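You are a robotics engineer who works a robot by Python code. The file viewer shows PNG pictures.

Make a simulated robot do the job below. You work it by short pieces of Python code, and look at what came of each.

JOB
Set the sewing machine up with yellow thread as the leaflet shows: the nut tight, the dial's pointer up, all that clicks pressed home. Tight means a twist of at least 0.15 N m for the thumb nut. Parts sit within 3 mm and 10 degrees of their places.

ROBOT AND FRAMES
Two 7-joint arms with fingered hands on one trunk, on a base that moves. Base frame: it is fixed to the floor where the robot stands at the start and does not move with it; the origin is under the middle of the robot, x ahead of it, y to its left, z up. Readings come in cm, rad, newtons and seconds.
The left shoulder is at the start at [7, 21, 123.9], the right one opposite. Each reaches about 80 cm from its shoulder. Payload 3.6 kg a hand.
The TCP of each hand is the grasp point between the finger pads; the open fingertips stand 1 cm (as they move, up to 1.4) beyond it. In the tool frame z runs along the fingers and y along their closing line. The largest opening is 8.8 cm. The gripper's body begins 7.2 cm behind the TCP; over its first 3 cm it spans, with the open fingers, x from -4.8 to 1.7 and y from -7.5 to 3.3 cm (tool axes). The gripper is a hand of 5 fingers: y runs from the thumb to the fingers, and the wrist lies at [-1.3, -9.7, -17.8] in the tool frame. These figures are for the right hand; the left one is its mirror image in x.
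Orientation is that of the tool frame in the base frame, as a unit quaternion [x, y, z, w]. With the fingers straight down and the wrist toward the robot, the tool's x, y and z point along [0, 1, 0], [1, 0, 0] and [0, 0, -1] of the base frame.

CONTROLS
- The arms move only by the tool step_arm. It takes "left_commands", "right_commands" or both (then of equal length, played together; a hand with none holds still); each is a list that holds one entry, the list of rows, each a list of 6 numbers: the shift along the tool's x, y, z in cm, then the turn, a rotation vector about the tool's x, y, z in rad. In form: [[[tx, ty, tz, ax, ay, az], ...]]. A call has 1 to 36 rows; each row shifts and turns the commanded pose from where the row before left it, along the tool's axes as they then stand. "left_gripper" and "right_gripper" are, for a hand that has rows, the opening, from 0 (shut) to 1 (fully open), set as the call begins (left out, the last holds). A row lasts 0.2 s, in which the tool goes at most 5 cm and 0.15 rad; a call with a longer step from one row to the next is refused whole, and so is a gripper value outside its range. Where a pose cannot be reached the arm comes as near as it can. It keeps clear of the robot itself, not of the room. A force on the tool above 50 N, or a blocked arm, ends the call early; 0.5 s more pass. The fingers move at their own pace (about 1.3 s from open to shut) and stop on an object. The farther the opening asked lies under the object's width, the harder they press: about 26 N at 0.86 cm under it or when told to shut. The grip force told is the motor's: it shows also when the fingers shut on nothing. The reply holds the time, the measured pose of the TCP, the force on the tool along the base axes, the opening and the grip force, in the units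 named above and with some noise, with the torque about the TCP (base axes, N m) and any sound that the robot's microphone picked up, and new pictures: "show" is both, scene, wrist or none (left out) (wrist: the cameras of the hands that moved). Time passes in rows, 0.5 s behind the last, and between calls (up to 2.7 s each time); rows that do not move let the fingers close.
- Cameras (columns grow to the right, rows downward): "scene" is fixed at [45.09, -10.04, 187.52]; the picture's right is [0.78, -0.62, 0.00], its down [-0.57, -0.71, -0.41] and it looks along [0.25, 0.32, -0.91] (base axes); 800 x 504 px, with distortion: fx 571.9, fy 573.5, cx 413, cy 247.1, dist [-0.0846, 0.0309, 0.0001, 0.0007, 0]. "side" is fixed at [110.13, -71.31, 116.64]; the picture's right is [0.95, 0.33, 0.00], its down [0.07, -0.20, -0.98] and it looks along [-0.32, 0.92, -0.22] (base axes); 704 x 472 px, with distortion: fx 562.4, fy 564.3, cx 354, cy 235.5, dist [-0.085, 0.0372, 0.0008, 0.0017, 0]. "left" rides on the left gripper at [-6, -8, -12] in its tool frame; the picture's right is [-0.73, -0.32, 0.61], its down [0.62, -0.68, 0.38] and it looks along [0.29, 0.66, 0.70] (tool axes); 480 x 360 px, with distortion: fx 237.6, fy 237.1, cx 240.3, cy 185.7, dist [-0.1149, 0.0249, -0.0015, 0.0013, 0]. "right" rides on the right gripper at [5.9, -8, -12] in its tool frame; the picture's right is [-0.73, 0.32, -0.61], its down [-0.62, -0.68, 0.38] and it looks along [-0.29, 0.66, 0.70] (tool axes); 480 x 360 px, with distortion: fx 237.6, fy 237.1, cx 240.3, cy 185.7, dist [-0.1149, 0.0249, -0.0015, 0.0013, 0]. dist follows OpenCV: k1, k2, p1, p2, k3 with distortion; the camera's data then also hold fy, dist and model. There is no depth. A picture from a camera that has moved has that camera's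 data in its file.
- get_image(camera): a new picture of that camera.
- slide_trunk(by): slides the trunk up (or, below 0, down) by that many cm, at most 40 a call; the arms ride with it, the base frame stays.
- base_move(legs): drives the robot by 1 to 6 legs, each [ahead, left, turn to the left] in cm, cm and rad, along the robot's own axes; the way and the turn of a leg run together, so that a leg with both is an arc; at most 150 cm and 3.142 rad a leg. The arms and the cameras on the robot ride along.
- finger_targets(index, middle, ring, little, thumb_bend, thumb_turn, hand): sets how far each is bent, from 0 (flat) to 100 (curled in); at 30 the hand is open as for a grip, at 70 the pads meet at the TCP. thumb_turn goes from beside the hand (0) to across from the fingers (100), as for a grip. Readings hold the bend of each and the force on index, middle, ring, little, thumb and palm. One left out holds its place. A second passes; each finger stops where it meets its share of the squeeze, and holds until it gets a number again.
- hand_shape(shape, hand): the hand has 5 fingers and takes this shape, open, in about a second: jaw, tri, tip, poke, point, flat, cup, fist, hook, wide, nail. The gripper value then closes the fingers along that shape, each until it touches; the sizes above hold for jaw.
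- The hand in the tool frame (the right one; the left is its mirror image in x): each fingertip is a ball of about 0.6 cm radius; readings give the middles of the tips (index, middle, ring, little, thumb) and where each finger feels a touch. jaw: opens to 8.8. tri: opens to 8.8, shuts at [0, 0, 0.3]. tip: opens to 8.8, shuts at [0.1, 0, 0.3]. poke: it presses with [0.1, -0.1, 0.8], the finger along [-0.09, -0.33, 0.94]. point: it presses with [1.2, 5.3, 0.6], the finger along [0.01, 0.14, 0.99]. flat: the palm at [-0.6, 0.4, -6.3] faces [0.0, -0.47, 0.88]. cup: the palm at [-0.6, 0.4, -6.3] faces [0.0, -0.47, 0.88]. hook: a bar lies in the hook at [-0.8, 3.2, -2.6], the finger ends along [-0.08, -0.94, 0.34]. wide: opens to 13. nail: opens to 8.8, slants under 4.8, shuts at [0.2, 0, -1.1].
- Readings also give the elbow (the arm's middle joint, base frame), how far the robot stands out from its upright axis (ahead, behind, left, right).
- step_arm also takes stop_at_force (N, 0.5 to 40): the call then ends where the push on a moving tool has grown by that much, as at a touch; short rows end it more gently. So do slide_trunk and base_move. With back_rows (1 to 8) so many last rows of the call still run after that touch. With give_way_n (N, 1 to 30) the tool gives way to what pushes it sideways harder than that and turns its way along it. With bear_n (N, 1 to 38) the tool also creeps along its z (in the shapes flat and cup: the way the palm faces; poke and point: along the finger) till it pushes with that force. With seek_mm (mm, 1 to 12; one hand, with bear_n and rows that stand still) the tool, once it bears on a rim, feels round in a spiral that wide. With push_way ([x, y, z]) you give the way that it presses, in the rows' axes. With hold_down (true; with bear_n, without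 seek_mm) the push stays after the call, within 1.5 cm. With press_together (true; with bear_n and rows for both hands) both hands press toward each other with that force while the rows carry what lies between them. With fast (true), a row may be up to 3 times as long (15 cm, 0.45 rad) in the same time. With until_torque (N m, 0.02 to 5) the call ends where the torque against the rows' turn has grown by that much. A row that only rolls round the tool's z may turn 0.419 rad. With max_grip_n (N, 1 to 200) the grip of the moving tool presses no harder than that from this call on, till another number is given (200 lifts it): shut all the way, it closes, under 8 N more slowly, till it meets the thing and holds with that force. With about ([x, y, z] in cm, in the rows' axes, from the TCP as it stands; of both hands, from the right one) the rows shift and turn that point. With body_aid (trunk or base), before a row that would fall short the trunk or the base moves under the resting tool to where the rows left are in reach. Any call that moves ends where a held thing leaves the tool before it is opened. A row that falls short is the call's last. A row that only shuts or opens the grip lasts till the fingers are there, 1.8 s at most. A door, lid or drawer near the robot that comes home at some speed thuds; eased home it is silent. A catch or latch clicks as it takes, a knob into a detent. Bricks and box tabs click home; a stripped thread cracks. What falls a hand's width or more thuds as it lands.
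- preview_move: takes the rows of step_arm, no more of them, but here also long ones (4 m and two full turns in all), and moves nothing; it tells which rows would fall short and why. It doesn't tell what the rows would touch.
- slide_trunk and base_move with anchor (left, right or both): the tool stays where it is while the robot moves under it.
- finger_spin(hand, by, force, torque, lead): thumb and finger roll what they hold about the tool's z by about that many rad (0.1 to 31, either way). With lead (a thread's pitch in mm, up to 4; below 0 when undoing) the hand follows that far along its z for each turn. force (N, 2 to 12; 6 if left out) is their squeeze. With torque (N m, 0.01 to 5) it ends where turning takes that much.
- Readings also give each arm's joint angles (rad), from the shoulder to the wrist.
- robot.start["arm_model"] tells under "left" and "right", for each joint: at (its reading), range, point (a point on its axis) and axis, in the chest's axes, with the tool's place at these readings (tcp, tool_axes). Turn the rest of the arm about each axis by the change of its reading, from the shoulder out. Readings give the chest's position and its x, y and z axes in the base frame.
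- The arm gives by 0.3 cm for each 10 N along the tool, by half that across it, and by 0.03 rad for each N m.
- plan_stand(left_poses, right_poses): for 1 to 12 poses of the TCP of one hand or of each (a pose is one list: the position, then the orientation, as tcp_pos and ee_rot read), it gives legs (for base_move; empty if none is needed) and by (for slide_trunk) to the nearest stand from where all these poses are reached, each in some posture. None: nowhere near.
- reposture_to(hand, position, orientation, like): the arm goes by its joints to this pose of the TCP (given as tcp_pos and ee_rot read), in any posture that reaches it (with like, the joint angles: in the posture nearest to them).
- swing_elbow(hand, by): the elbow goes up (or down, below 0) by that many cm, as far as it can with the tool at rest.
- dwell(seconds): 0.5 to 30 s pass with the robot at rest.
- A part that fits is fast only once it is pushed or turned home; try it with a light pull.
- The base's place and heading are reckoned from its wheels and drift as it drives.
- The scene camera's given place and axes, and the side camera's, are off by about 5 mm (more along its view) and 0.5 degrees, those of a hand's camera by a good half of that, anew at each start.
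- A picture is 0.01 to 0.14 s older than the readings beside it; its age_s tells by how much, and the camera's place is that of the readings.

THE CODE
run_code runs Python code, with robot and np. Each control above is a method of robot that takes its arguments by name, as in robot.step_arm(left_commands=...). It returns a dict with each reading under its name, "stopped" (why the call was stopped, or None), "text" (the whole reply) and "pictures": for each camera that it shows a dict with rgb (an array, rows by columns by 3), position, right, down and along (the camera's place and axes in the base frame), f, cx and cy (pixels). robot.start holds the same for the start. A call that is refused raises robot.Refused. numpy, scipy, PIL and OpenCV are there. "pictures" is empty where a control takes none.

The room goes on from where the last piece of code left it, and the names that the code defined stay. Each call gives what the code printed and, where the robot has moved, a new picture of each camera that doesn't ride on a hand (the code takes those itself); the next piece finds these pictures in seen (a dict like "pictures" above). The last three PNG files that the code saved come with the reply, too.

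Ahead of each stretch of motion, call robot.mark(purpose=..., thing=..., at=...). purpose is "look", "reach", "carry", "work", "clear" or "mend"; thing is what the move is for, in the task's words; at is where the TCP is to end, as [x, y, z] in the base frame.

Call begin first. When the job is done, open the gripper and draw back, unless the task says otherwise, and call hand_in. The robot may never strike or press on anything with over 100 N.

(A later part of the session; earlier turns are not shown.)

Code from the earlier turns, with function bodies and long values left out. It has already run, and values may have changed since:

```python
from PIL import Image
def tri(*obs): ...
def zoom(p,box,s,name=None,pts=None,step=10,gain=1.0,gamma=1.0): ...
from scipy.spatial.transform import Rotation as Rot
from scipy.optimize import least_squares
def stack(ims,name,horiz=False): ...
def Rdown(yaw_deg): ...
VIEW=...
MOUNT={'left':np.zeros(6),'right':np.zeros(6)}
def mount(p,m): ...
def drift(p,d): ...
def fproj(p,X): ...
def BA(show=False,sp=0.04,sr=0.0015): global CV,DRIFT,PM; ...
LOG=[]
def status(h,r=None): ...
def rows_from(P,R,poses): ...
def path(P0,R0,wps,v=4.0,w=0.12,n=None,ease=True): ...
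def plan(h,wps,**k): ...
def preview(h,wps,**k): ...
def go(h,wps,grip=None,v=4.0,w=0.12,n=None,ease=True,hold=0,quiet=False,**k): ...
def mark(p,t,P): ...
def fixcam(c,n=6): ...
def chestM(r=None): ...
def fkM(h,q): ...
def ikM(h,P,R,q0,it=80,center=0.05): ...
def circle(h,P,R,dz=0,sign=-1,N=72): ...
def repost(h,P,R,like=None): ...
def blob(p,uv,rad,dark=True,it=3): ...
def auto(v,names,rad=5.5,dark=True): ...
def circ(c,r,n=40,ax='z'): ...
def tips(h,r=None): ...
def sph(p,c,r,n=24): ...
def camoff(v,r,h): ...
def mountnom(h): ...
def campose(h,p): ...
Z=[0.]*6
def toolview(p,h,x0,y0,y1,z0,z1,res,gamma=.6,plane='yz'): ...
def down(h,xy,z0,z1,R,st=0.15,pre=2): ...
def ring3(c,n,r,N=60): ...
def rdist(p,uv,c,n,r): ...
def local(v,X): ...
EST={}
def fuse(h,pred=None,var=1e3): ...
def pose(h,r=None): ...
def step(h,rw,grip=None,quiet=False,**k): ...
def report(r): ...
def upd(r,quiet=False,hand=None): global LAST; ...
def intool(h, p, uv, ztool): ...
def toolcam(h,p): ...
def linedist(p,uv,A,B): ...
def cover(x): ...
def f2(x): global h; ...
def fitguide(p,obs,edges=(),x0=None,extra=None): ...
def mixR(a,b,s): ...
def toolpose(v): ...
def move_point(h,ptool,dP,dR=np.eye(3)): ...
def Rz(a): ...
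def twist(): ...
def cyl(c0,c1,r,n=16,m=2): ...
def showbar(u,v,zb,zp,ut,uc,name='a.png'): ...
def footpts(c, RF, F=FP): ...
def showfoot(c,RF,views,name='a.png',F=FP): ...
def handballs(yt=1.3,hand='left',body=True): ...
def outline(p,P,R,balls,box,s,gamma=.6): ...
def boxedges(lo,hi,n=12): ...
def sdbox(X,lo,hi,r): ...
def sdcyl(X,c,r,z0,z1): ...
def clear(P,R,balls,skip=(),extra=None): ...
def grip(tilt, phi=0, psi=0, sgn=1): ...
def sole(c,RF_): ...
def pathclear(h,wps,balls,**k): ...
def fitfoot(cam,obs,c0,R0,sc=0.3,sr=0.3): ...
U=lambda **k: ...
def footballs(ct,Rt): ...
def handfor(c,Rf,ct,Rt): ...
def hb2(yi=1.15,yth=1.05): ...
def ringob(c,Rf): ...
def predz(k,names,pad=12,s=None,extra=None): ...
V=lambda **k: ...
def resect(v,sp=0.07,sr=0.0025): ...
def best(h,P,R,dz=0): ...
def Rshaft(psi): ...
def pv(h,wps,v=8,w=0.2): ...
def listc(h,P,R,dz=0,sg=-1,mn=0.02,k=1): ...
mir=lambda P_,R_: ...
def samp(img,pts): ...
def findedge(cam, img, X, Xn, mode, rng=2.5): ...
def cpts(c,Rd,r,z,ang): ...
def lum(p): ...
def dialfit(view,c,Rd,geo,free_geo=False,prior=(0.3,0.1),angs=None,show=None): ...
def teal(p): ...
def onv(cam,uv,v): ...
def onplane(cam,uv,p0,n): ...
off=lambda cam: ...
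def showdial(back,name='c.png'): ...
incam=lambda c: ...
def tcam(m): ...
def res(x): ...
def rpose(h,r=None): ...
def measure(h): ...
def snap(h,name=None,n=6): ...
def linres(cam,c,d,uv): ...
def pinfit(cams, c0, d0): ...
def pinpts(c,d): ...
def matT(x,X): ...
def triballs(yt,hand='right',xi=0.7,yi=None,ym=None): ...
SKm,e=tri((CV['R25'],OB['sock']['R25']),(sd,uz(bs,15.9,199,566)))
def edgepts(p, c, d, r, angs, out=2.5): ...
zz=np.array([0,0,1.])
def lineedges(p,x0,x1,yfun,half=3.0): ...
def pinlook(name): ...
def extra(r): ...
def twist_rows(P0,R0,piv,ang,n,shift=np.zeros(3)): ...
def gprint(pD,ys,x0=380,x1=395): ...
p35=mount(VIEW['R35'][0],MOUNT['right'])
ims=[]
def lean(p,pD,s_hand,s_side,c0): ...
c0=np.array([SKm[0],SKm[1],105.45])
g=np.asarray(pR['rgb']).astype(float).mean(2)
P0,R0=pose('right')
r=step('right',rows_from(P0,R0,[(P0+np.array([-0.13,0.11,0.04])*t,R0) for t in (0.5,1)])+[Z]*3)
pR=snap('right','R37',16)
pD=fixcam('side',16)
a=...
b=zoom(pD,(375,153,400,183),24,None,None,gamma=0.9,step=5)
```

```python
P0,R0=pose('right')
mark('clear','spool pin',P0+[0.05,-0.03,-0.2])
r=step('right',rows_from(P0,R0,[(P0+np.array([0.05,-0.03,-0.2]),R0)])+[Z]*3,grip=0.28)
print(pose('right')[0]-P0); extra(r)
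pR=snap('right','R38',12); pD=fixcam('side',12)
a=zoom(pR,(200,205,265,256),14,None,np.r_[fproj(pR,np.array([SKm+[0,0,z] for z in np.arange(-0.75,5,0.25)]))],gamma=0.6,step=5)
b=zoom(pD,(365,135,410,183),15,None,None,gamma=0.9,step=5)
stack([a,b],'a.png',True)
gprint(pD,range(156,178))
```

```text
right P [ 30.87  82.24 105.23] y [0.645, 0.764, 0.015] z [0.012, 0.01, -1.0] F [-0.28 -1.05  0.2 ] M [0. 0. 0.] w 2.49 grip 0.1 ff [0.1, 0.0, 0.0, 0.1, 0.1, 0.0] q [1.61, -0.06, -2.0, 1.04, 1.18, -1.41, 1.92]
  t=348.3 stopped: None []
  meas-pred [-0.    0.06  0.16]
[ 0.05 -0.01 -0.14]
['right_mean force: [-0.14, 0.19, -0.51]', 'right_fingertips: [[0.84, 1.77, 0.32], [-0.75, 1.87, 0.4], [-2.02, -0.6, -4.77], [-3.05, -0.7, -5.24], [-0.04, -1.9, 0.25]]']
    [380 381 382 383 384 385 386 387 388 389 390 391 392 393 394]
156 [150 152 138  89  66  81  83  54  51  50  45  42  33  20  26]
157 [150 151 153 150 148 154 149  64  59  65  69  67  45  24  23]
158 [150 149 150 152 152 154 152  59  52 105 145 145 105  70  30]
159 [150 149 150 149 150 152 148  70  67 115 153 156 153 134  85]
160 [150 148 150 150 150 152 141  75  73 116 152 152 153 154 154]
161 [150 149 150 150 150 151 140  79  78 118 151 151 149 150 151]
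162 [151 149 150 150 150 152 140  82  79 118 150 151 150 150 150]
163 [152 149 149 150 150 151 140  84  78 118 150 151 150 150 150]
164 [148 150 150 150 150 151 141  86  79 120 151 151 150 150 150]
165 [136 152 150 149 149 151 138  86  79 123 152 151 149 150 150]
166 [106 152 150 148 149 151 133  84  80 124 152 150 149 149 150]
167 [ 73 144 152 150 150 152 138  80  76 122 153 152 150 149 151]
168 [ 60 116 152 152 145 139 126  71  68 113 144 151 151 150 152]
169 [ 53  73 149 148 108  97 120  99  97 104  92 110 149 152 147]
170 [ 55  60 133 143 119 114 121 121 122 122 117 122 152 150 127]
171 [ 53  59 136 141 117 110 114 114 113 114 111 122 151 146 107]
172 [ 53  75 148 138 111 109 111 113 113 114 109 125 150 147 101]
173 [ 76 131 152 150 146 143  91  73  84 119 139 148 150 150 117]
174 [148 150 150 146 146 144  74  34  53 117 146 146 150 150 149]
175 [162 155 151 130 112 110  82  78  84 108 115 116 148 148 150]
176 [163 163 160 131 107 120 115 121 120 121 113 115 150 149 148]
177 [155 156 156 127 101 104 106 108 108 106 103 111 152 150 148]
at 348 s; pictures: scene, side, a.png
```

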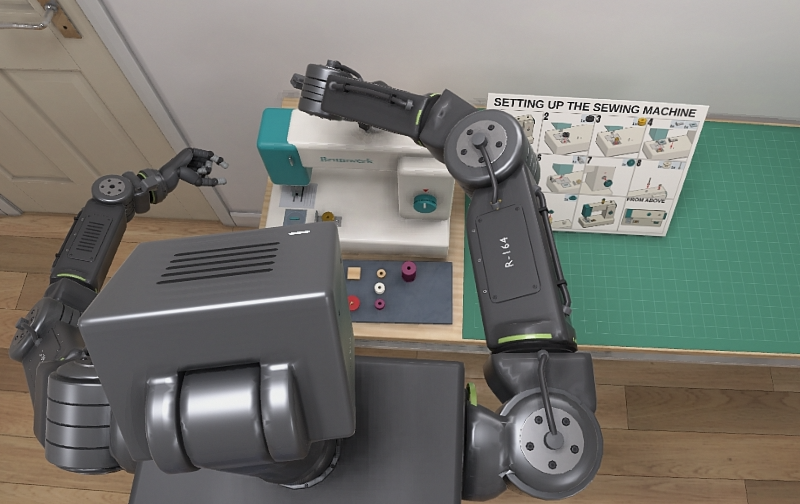

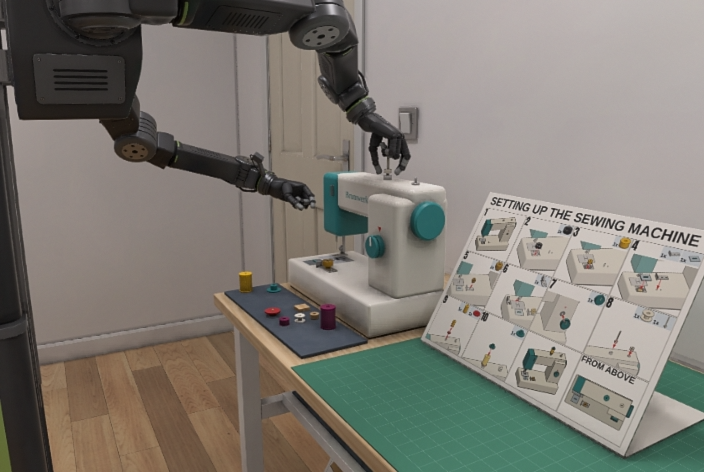

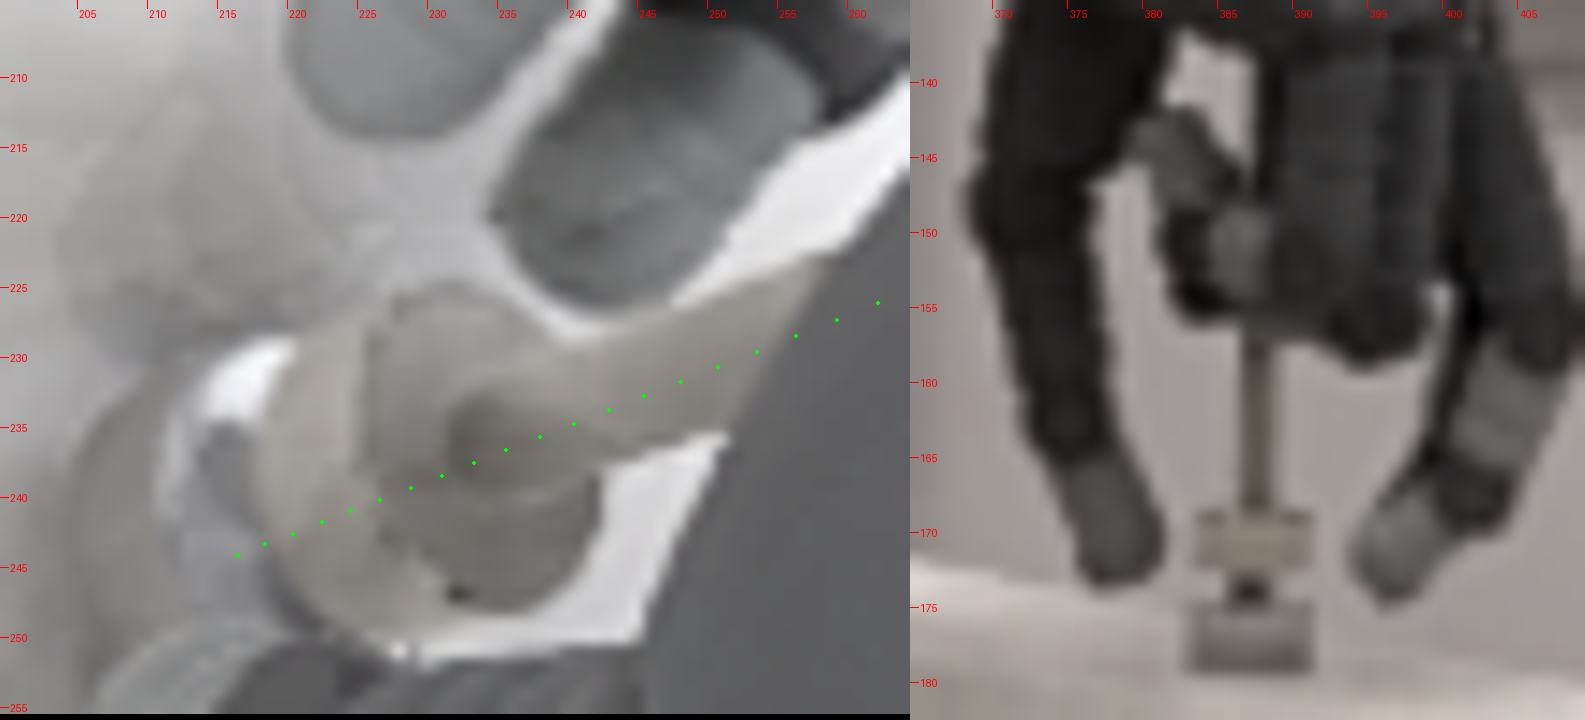

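```python
P0,R0=pose('right')
for yaw in (130,140):
    Rt=Rdown(yaw)
    wps=[(np.array([30.97,82.1,108.5]),mixR(R0,Rt,0.35)),(np.array([30.99,81.99,113.6]),Rt)]
    print(yaw,pv('right',wps,2.0,0.13))
print(LOG[48]['text'][-400:]); print(LOG[49]['text'][-900:])
```

```text
130 (13, 'every row is in reach')
140 (15, 'every row is in reach')
049, 0.391, -1.721, 1.869, -1.785, 1.415, -1.637]
right_elbow: [81.61, -1.03, 145.1]
left joints allow a turn about the tool's z of: [2.269, -0.524]
trunk travel left (down, up): [-85.6, 8.4]
robot x, y, heading: [36.71, -5.69, 0.848]
stands out: [57.1, 26.7, 36.5, 36.0]
chest position: [37.14, -5.94, 132.06]
chest axes: [[0.6617, 0.7498, -0.0026], [-0.7498, 0.6617, -0.0001], [0.0016, 0.002, 1.0]]
.887, 1.484, -0.04, -1.25, 1.162]
left_elbow: [29.58, 29.03, 105.88]
right_tcp_pos: [70.55, 31.28, 126.02]
right_ee_rot: [0.353, 0.936, -0.001, 0.001]
right_wrist_force: [-0.3, 0.4, -0.2]
right_moment: [0.03, 0.02, -0.04]
right_width: 8.77
right_finger_force: 0.1
right_shape: jaw
right_bend: [30.0, 30.0, 30.0, 30.0, 30.0, 97.0]
right_finger forces: [0.1, 0.1, 0.0, 0.0, 0.0, 0.1]
right_fingertips: [[0.46, 4.91, 0.21], [-0.89, 4.94, 0.29], [-2.33, 4.94, -0.01], [-3.62, 4.85, -1.63], [0.0, -5.1, 0.13]]
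right_joint angles: [2.049, 0.391, -1.721, 1.869, -1.785, 1.415, -1.635]
right_elbow: [81.61, -1.03, 145.1]
trunk travel left (down, up): [-85.6, 8.4]
robot x, y, heading: [36.71, -5.69, 0.848]
stands out: [57.4, 26.7, 36.5, 36.0]
chest position: [37.16, -5.91, 132.06]
chest axes: [[0.6617, 0.7498, -0.0028], [-0.7498, 0.6617, -0.0001], [0.0018, 0.0022, 1.0]]
fingers rolled: 11.956
strokes: 20
at 348 s; pictures: scene, side
```

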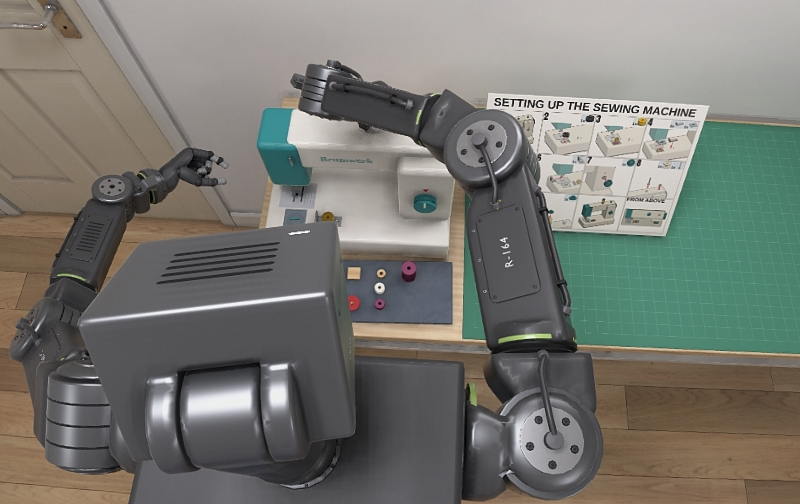

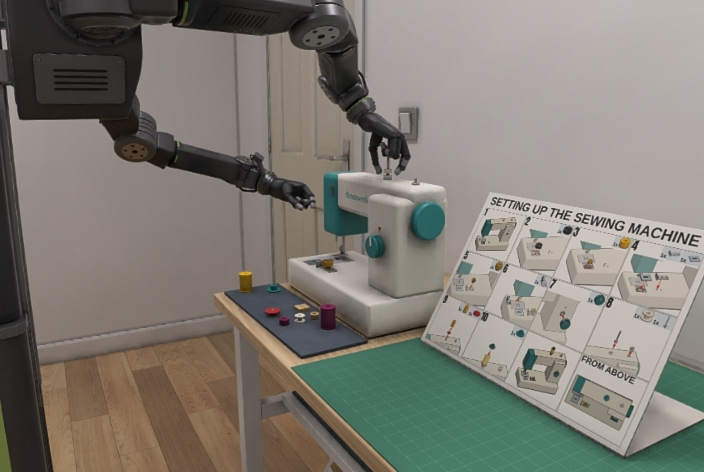

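```python
P0,R0=pose('right'); Rt=Rdown(138)
Pt=np.array([30.99,81.99,112.6])
mark('reach','spool pin',Pt)
r=go('right',[(np.array([30.95,82.1,108.3]),mixR(R0,Rt,0.4)),(Pt,Rt)],grip=0.34,v=2.0,w=0.13)
r=upd(robot.hand_shape(shape='tip',hand='right'),True); extra(r)
pR=snap('right','R39',12); pD=fixcam('side',16)
a=zoom(pR,(150,190,290,300),7,None,np.r_[fproj(pR,np.array([SKm+[0,0,z] for z in np.arange(-0.75,8.1,0.5)]))],gamma=0.8,step=10)
b=zoom(pD,(360,115,420,183),12,None,np.r_[fproj(pD,np.array([SKm+[0,0,z] for z in (7,7.5,8)]))],gamma=0.9,step=5)
stack([a,b],'a.png',True)
gprint(pD,list(range(134,146))+list(range(166,178)))
```

```text
right P [ 30.94  81.95 112.74] y [-0.741, 0.671, 0.003] z [-0.002, 0.002, -1.0] F [ 0.14 -0.01 -0.3 ] M [-0.01 -0.01  0.  ] w 2.89 grip 0.2 ff [0.1, 0.0, 0.1, 0.1, 0.0, 0.1] q [1.66, 0.35, -1.75, 1.31, 1.6, -0.8, 0.14]
  t=351.7 stopped: None []
  meas-pred [-0.06 -0.05  0.15]
['right_fingertips: [[0.04, 4.58, 0.34], [-0.7, -0.29, -3.57], [-2.05, -0.66, -4.6], [-2.99, -0.72, -5.13], [-0.05, -4.92, 0.09]]']
    [380 381 382 383 384 385 386 387 388 389 390 391 392 393 394]
134 [120  88  72  70  72  88 105 154 150  99  71  73  73  85 133]
135 [124  69  48  49  50  74 102 153 156 121  81  70  74 103 145]
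136 [135  67  44  46  48  73 115 155 157 153 134 110 120 145 154]
137 [155 111  63  58  68  96 145 156 155 155 154 153 154 154 153]
138 [155 153 136 124 130 150 154 155 158 154 152 153 153 152 152]
139 [152 154 154 154 154 154 151 155 161 149 149 151 151 152 152]
140 [151 151 152 152 152 152 151 151 148 136 144 151 152 152 152]
141 [151 151 151 151 151 151 151 150 144 133 143 151 151 152 152]
142 [151 151 152 151 151 151 151 149 143 131 144 150 151 151 152]
143 [151 151 151 151 151 151 150 150 144 134 146 150 151 152 152]
144 [151 151 151 151 152 151 150 152 146 138 147 151 151 151 152]
145 [151 151 151 151 151 151 150 158 152 143 148 151 151 152 152]
166 [149 149 149 148 148 149 151 140 142 148 149 149 149 150 150]
167 [148 148 149 148 148 149 145 130 134 144 149 148 149 149 149]
168 [148 148 149 148 162 183 163 123 125 148 162 150 148 149 149]
169 [149 148 149 150 166 195 194 166 163 180 189 164 149 149 149]
170 [148 148 148 148 144 147 149 148 152 157 162 159 148 148 149]
171 [148 148 149 148 140 137 139 139 141 147 151 157 148 148 149]
172 [148 148 148 143 131 133 136 139 141 146 149 156 149 148 150]
173 [146 148 148 148 147 145 100  85  98 132 148 149 148 149 149]
174 [150 148 146 146 147 146  78  36  55 118 146 146 150 149 148]
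175 [193 179 167 146 127 129 102  84  90 117 124 125 148 148 148]
176 [211 211 208 166 124 136 138 130 128 131 127 128 150 148 146]
177 [207 207 205 160 113 112 115 116 116 118 118 128 181 176 164]
at 359 s; pictures: scene, side, a.png
```

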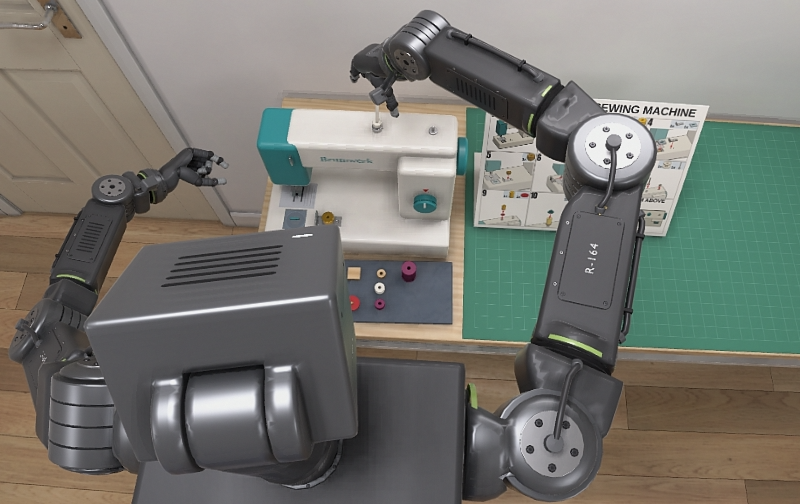

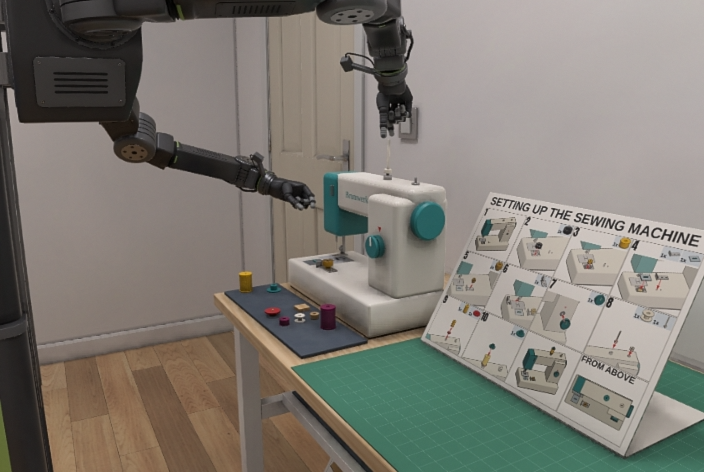

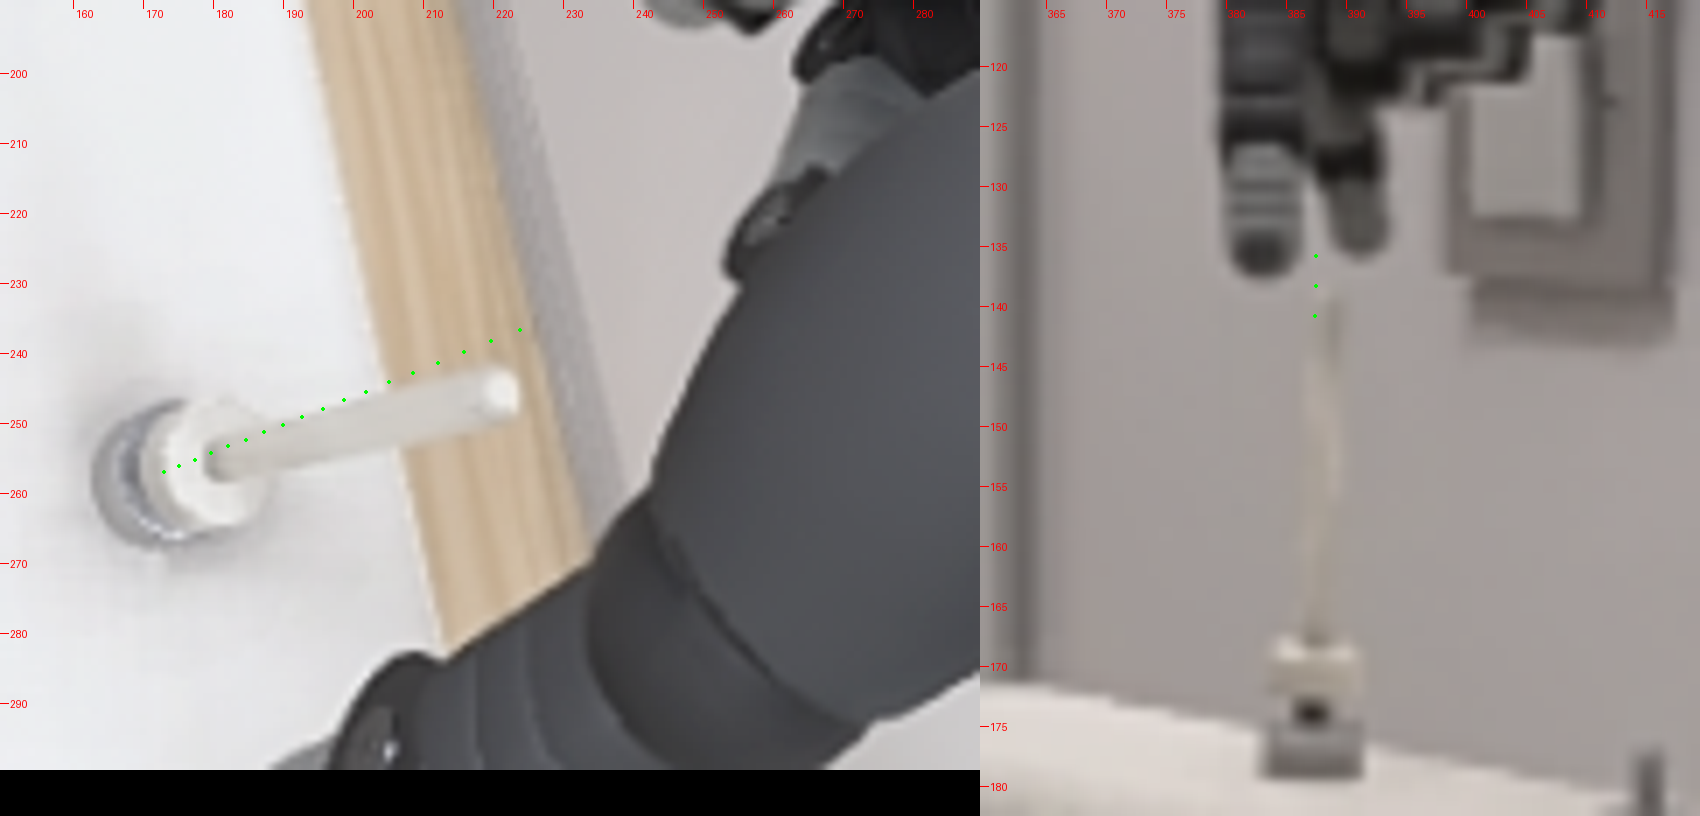

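```python
pS=fixcam('scene',16)
Image.fromarray(np.asarray(pR['rgb']).astype(np.uint8)).resize((1440,1080)).save('c.png')
X,res=tri((pR,(220.8,245.7)),(pD,(388.3,139.5))); print(X,res)
X2,res=tri((pR,(181.0,255.0)),(pD,(387.5,168.7))); print(X2,res)
X3,res=tri((pR,(173.3,257.0)),(pD,(387.15,175.0))); print(X3,res)
print(pose('right'))
a=zoom(pS,(360,90,450,145),12,None,np.r_[fproj(pS,np.array([X,X2,SKm,[39.8,82,105.3],[39.8,82,103.6]]))],step=5)
b=zoom(pD,(402,168,432,193),26,None,np.r_[fproj(pD,np.array([[39.8,82,105.3],[39.8,82,103.6]]))],step=5)
stack([a,b],'a.png',True)
```

```text
[ 31.51  81.88 111.5 ] [array([-0.3, -0.1]), array([ 0.1, -0. ])]
[ 31.16  81.9  105.51] [array([0.8, 0.2]), array([-0.3,  0.1])]
[ 31.12  81.8  104.21] [array([1.3, 0.4]), array([-0.6,  0.2])]
(array([ 30.94,  81.95, 112.74]), array([[-0.67, -0.74, -0.  ],
       [-0.74,  0.67,  0.  ],
       [-0.  ,  0.  , -1.  ]]))
at 364 s; pictures: c.png, a.png
```

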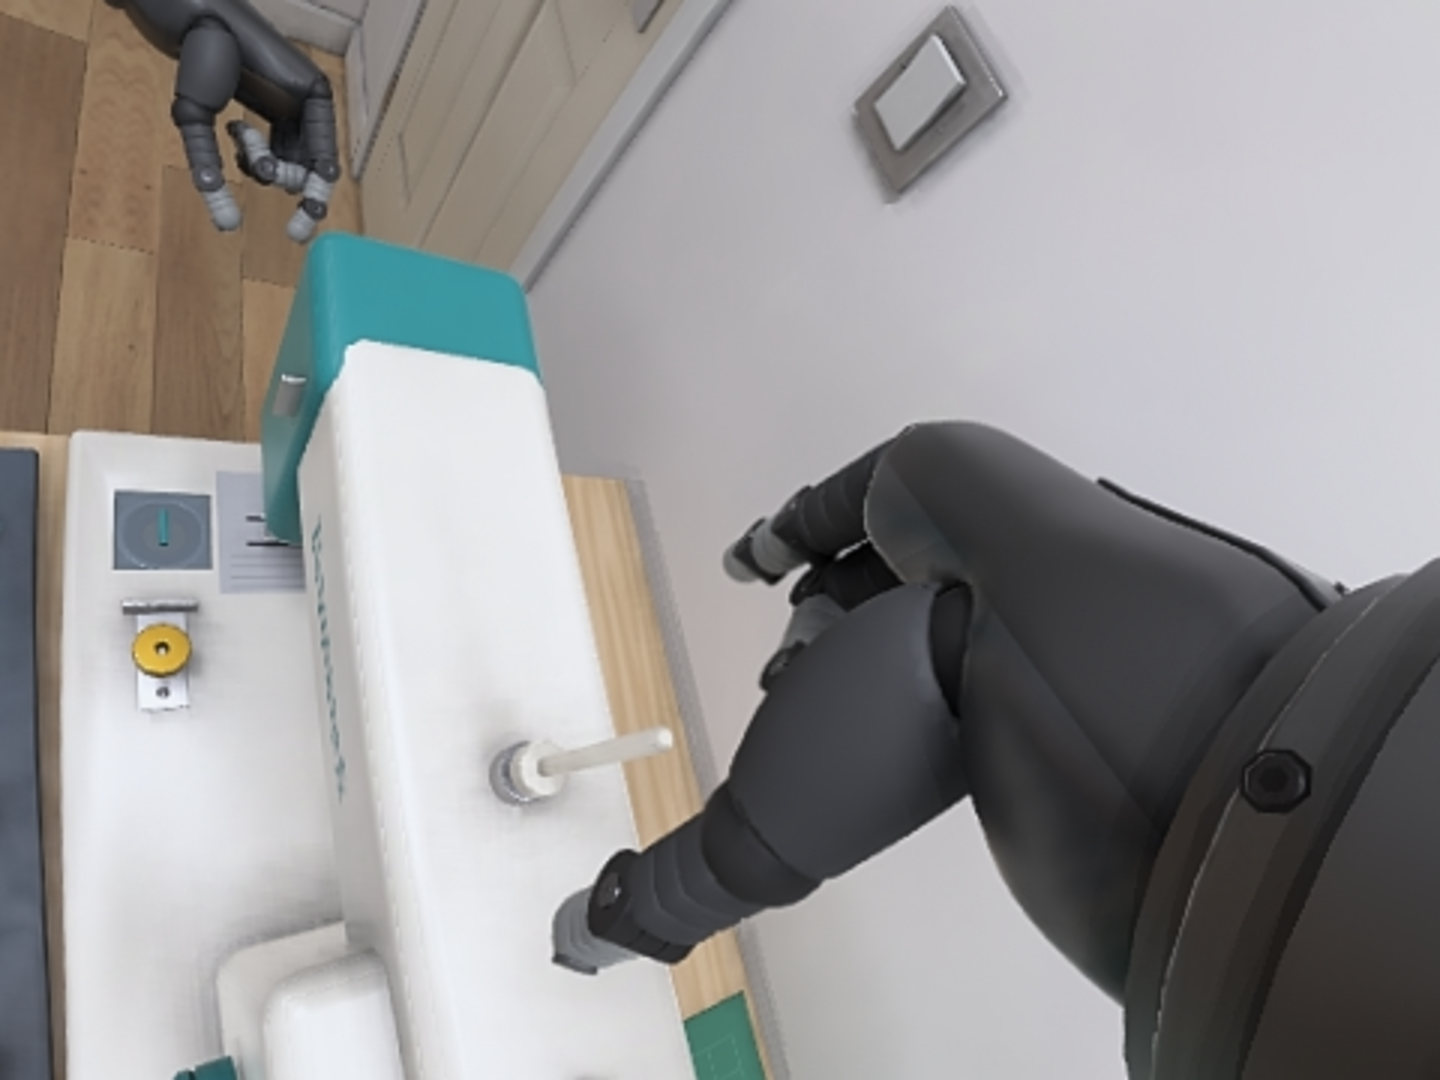

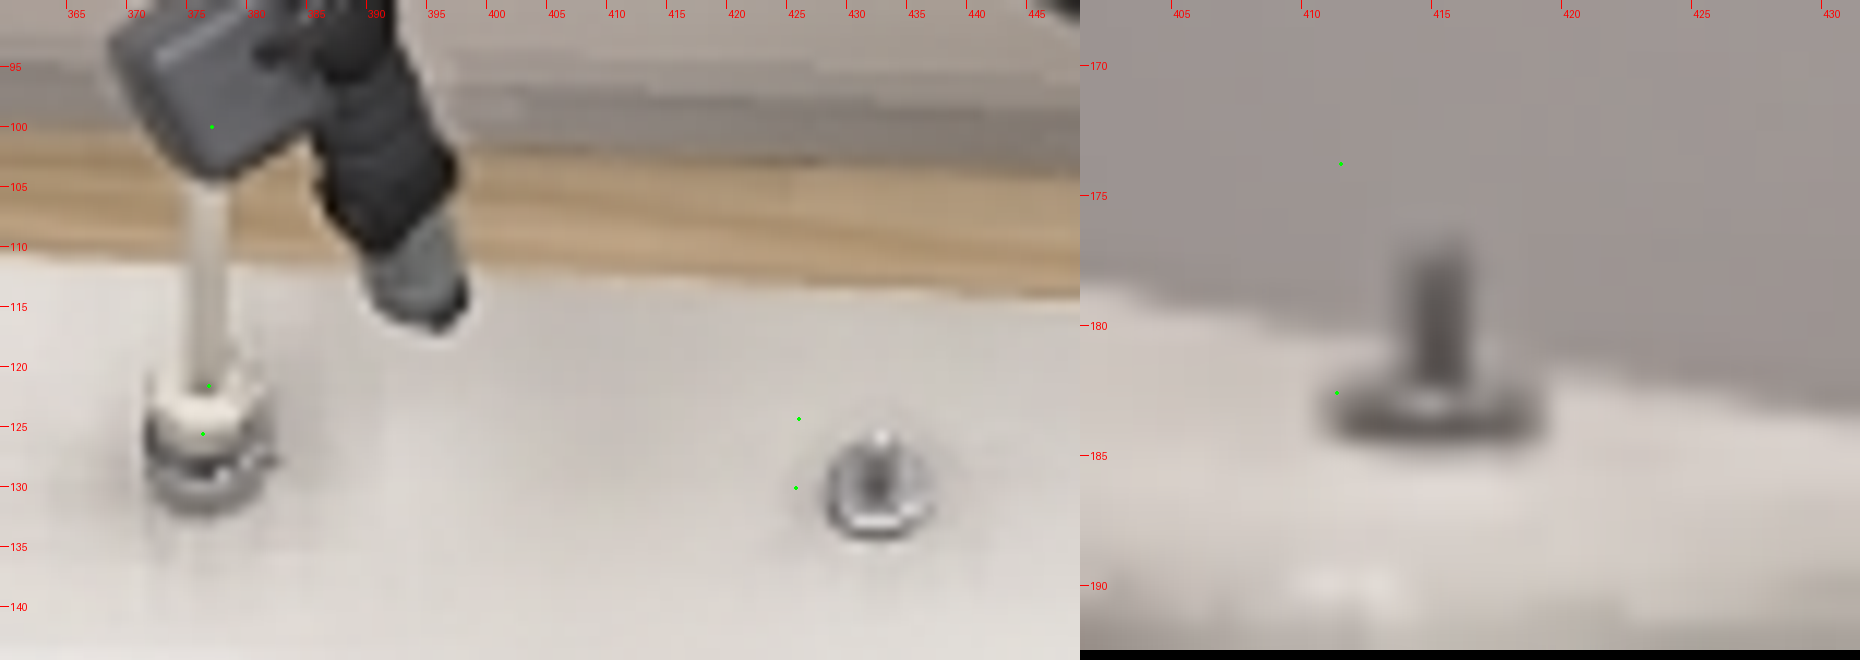

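```python
WT,res=tri((pS,(433.0,126.3)),(pD,(415.3,176.9))); print('winder top',WT,res)
WF,res=tri((pS,(432.7,130.2)),(pD,(415.1,182.9))); print('flange top',WF,res)
Pt=np.array([31.08,82.0,109.8])
mark('reach','spool pin',Pt)
r=go('right',[(Pt,Rt)],grip=0.22,v=0.8,hold=1)
pD=fixcam('side',6); A=zoom(pD,(370,130,410,183),14,None,None,gamma=0.9,step=5)
mark('work','spool pin',Pt)
r=upd(robot.finger_spin(hand='right',by=6.3,force=5,torque=0.04,lead=1.0),True); EST.pop('right',None); status('right'); extra(r); print(r['text'][-300:])
pR=snap('right','R40',8); pD=fixcam('side',16)
a=zoom(pR,(160,200,270,280),8,None,np.r_[fproj(pR,np.array([SKm+[0,0,z] for z in np.arange(-0.75,8.1,0.5)]))],gamma=0.8,step=10)
b=zoom(pD,(370,130,410,183),14,None,None,gamma=0.9,step=5)
stack([a,A,b],'a.png',True)
gprint(pD,range(166,178))
```

```text
winder top [ 41.03  82.02 104.83] [array([ 0., -0.]), array([-0.,  0.])]
flange top [ 41.02  82.01 103.68] [array([ 0., -0.]), array([-0.,  0.])]
right P [ 31.08  81.98 109.82] y [-0.745, 0.668, -0.002] z [0.003, 0.0, -1.0] F [-0.1  -0.49  0.4 ] M [-0.05 -0.   -0.02] w 1.83 grip 0.0 ff [0.0, 0.0, 0.1, 0.1, 0.0, 0.0] q [1.6, 0.35, -1.77, 1.29, 1.57, -0.76, 0.13]
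  t=366.2 stopped: None []
  meas-pred [-0.01 -0.04  0.03]
right P [ 30.99  81.91 109.77] y [-0.929, 0.37, 0.0] z [-0.002, -0.004, -1.0] F [-0.09 -0.35  0.  ] M [ 0.01 -0.   -0.01] w 2.22 grip 0.0 ff [0.1, 0.0, 0.1, 0.0, 0.1, 0.0] q [1.43, 0.31, -1.47, 1.11, 1.71, -0.98, -0.48]
['right_fingertips: [[0.06, 1.63, 0.25], [-0.79, -0.31, -3.94], [-2.1, -0.6, -4.75], [-3.11, -0.67, -5.22], [0.06, -1.78, 0.23]]', 'fingers rolled: 1.396', 'stopped: it turns too hard, or the strokes slip, at about 0.01 N m']
y, heading: [36.71, -5.69, 0.848]
stands out: [67.7, 26.7, 51.6, 34.4]
chest position: [37.18, -5.63, 132.27]
chest axes: [[0.6617, 0.7497, -0.0032], [-0.7497, 0.6617, -0.0011], [0.0013, 0.0031, 1.0]]
fingers rolled: 1.396
strokes: 3
stopped: it turns too hard, or the strokes slip, at about 0.01 N m
    [380 381 382 383 384 385 386 387 388 389 390 391 392 393 394]
166 [149 149 143 129 137 131 148 158 153 148 149 149 149 150 150]
167 [149 148 146 135 151 167 184 177 166 153 148 149 149 149 150]
168 [149 149 160 184 183 172 174 174 174 160 149 149 149 149 150]
169 [149 149 143 147 163 169 173 174 173 170 153 149 149 149 150]
170 [149 146 125 139 158 164 156 148 137 146 148 148 149 149 149]
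171 [149 148 130 125 127 116 100 105 118 139 147 149 149 149 149]
172 [148 148 125  78  85  64  55  97 145 150 149 148 149 149 149]
173 [147 148 148 143 147  98  51  94 146 153 149 148 148 148 148]
174 [151 149 148 147 147 124  55  75 115 146 147 146 148 148 148]
175 [193 178 166 142 120 120  81  77  91 130 130 132 147 147 147]
176 [211 210 208 169 129 139 130 132 129 134 128 129 148 148 146]
177 [207 207 204 162 116 116 116 118 118 120 120 128 177 173 162]
at 419 s; pictures: scene, side, a.png
```

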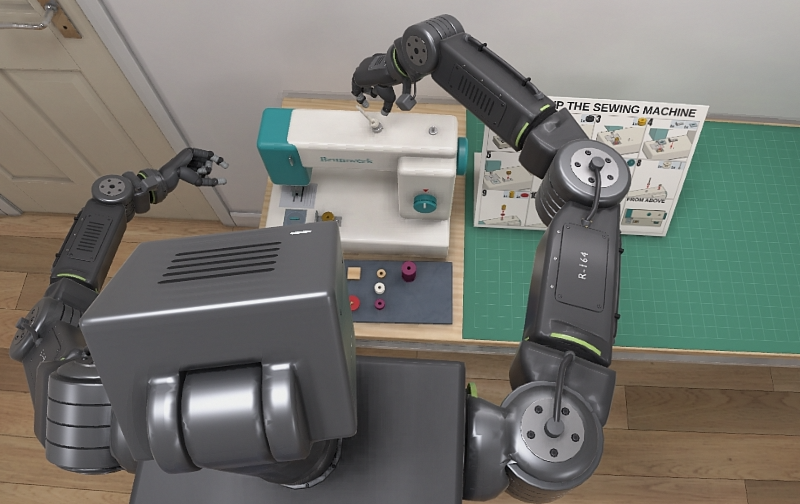

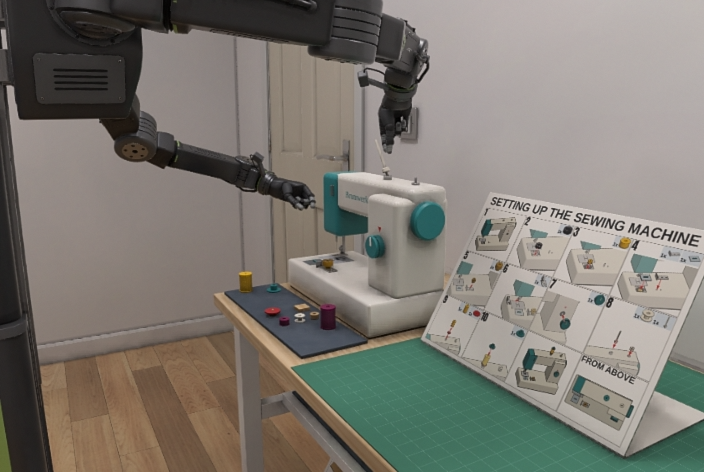

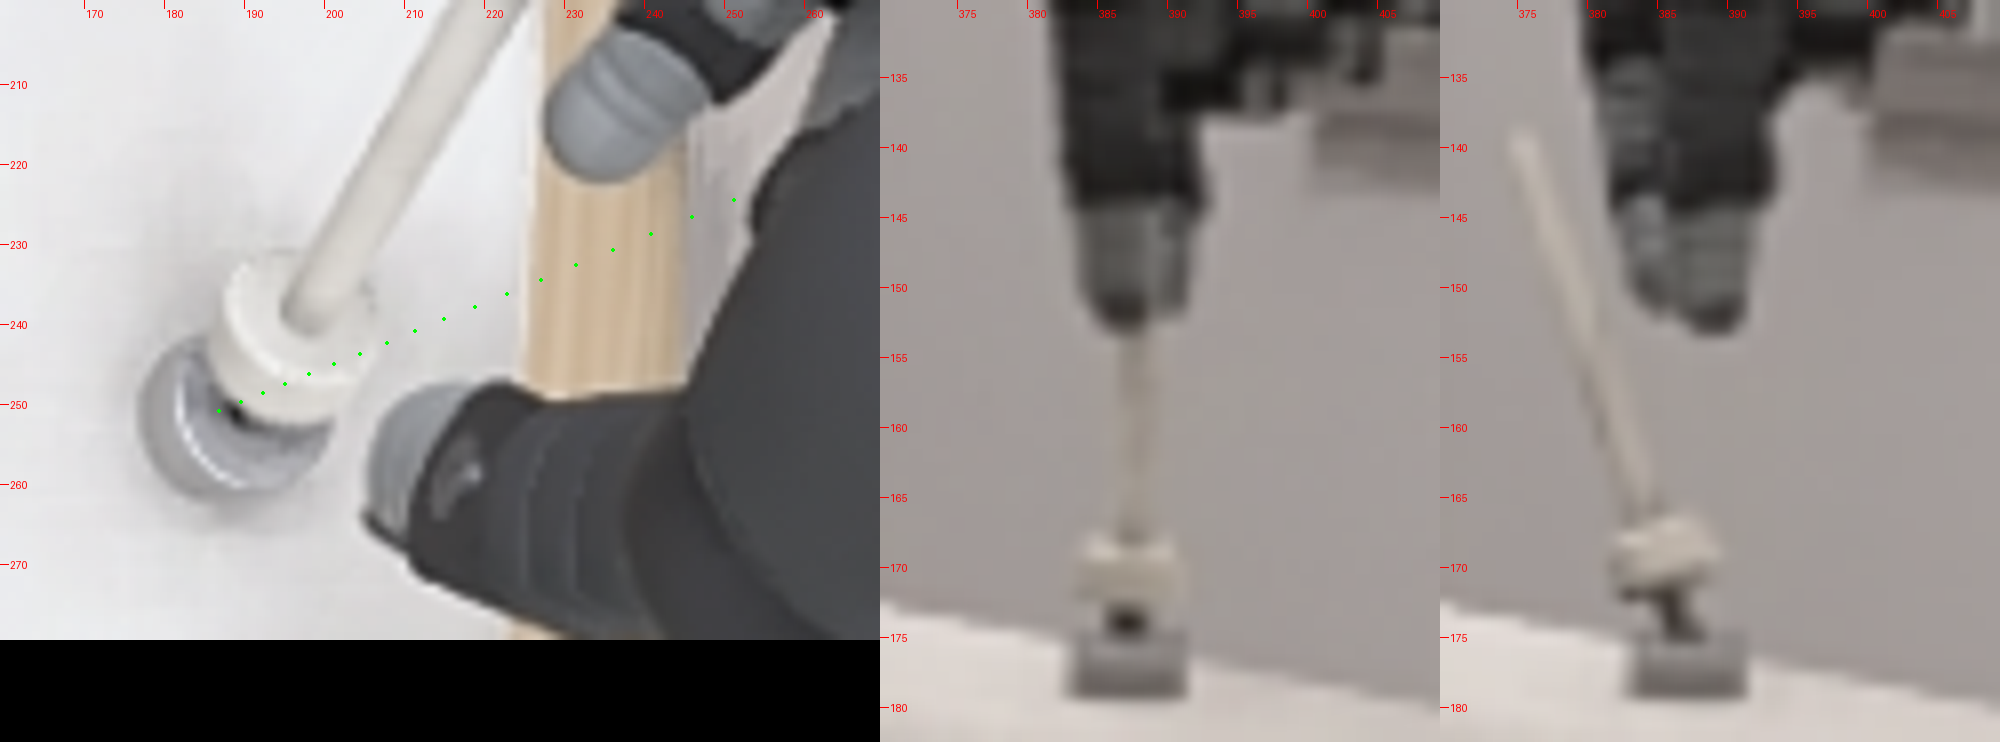

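```python
print(LOG[-1]['clock'])
pR2=snap('right','R41',2); pD2=fixcam('side',3); pS2=fixcam('scene',3)
a=zoom(pR2,(160,160,270,280),6,None,None,gamma=0.8,step=10)
b=zoom(pD2,(365,130,405,183),14,None,None,gamma=0.9,step=5)
c=zoom(pS2,(345,90,400,140),14,None,None,gamma=1.0,step=5)
stack([a,b,c],'a.png',True)
```

```text
419.4
at 419 s; pictures: a.png
```

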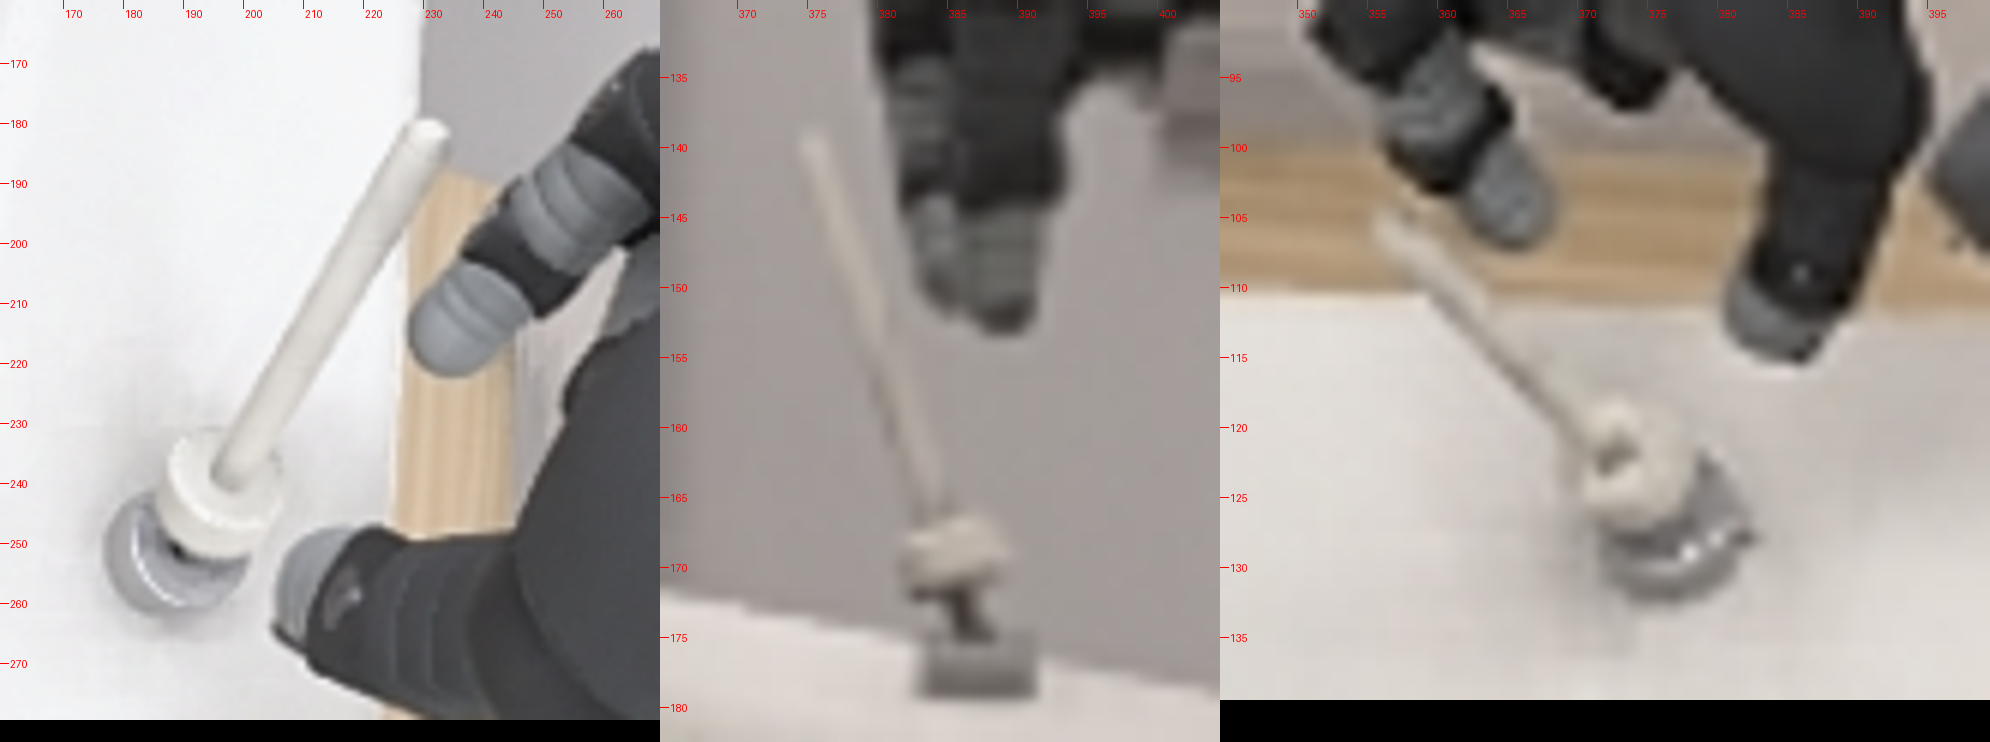

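```python
pR=snap('right','R41',16); pD=fixcam('side',16); pS=fixcam('scene',16)
T,res=tri((pR,(230.8,182.5)),(pD,(375.3,139.5)),(pS,(356.8,105.7))); print(T,res)
B,res=tri((pR,(198.0,238.0)),(pD,(384.8,167.8)),(pS,(372.3,121.8))); print(B,res)
d=(T-B); L=np.linalg.norm(d); d/=L; print(L,d,np.degrees(np.arccos(d[2])),'stub end',B-1.58*d,'collar centre',B-0.4*d)
c=B-0.4*d
pts=np.r_[cyl(c-0.4*d,c+0.4*d,0.82,16),ring3(c-1.18*d,d,0.25,10),ring3(T,d,0.28,8)]
a=zoom(pR,(172,225,212,267),20,None,np.r_[fproj(pR,pts),fproj(pR,ring3(SKm-0.72*zz,zz,0.88,24))],gamma=1.3,step=5)
b=zoom(pD,(378,162,395,182),42,None,fproj(pD,pts),gamma=1.0,step=5)
stack([a,b],'a.png',True)
print(pose('right'))
```

```text
[ 28.26  80.73 111.35] [array([-0.5, -0.9]), array([-0. ,  0.2]), array([ 0.3, -0.4])]
[ 30.39  81.78 105.64] [array([-0.2, -0.3]), array([-0.1,  0.1]), array([ 0.2, -0.2])]
6.175925606305496 [-0.34 -0.17  0.92] 22.54169076936906 stub end [ 30.93  82.05 104.18] collar centre [ 30.52  81.85 105.27]
(array([ 30.99,  81.91, 109.77]), array([[-0.37, -0.93, -0.  ],
       [-0.93,  0.37, -0.  ],
       [ 0.  ,  0.  , -1.  ]]))
at 419 s; pictures: a.png
```

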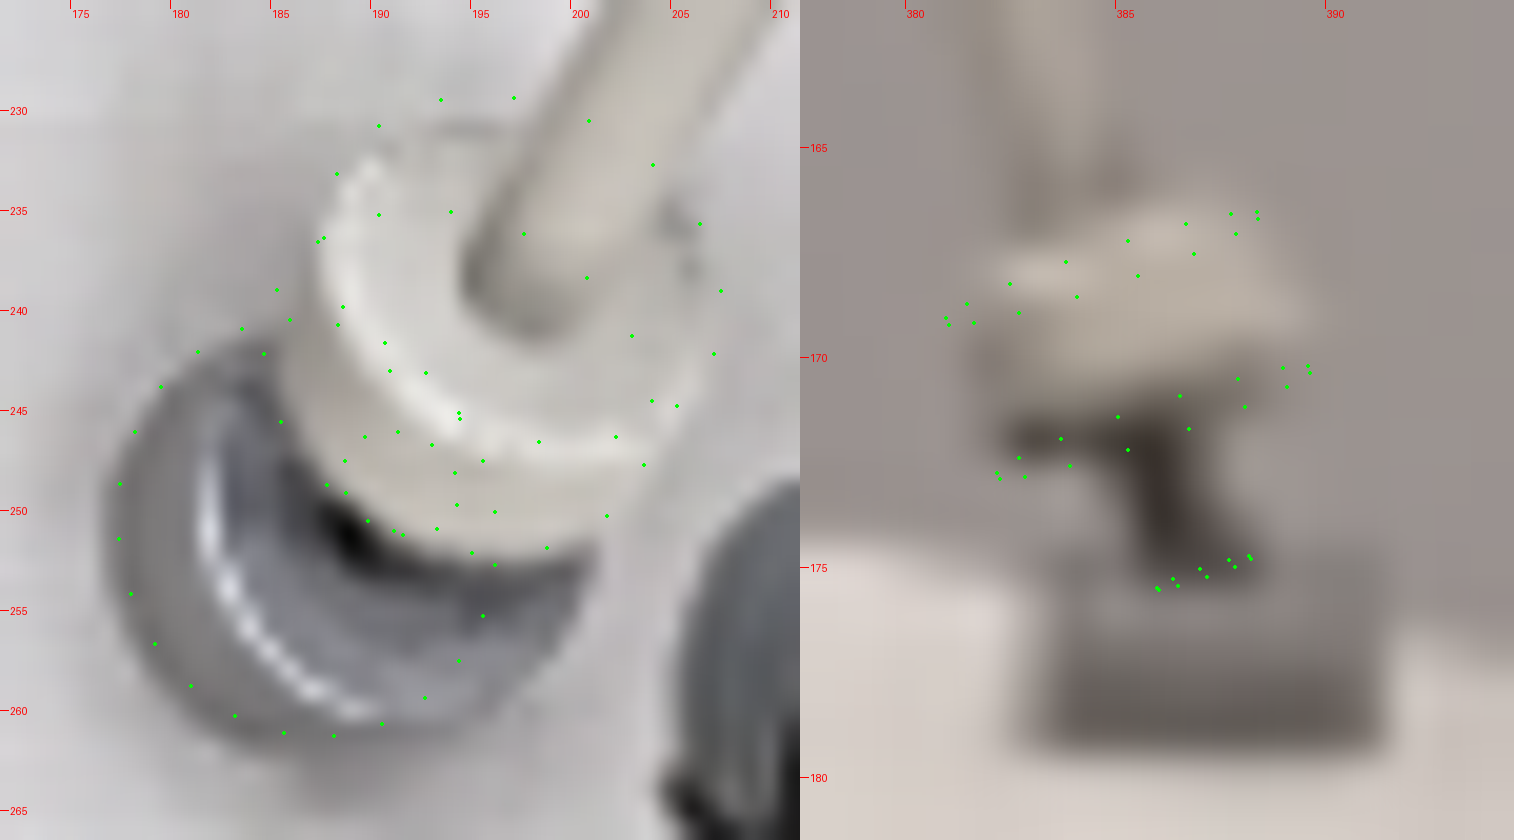

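```python
cL=c.copy(); dL=d.copy()
def Ralong(d,yaw):
    ax=np.cross(zz,d); s=np.linalg.norm(ax)
    return Rot.from_rotvec(ax/s*np.arcsin(s)).as_matrix()@Rdown(yaw) if s>1e-9 else Rdown(yaw)
P0,R0=pose('right')
for yaw in (150,165,180,190):
    Rg=Ralong(dL,yaw); Pg=cL-Rg@np.array([-0.08,-0.05,0.38]); Ph=Pg+7.8*dL
    Ru=Rdown(yaw); Pu=np.array([SKm[0],SKm[1],105.15])-Ru@np.array([-0.08,-0.05,0.38])
    wps=[(P0+[0.4,0.3,3.6],mixR(R0,Rg,0.3)),(Ph,Rg),(Pg,Rg),(Pu,Ru)]
    print(yaw,pv('right',wps,3,0.15))
```

```text
150 (11, 'every row is in reach')
165 (11, 'every row is in reach')
180 (12, 'every row is in reach')
190 (12, 'every row is in reach')
at 419 s; pictures: scene, side
```

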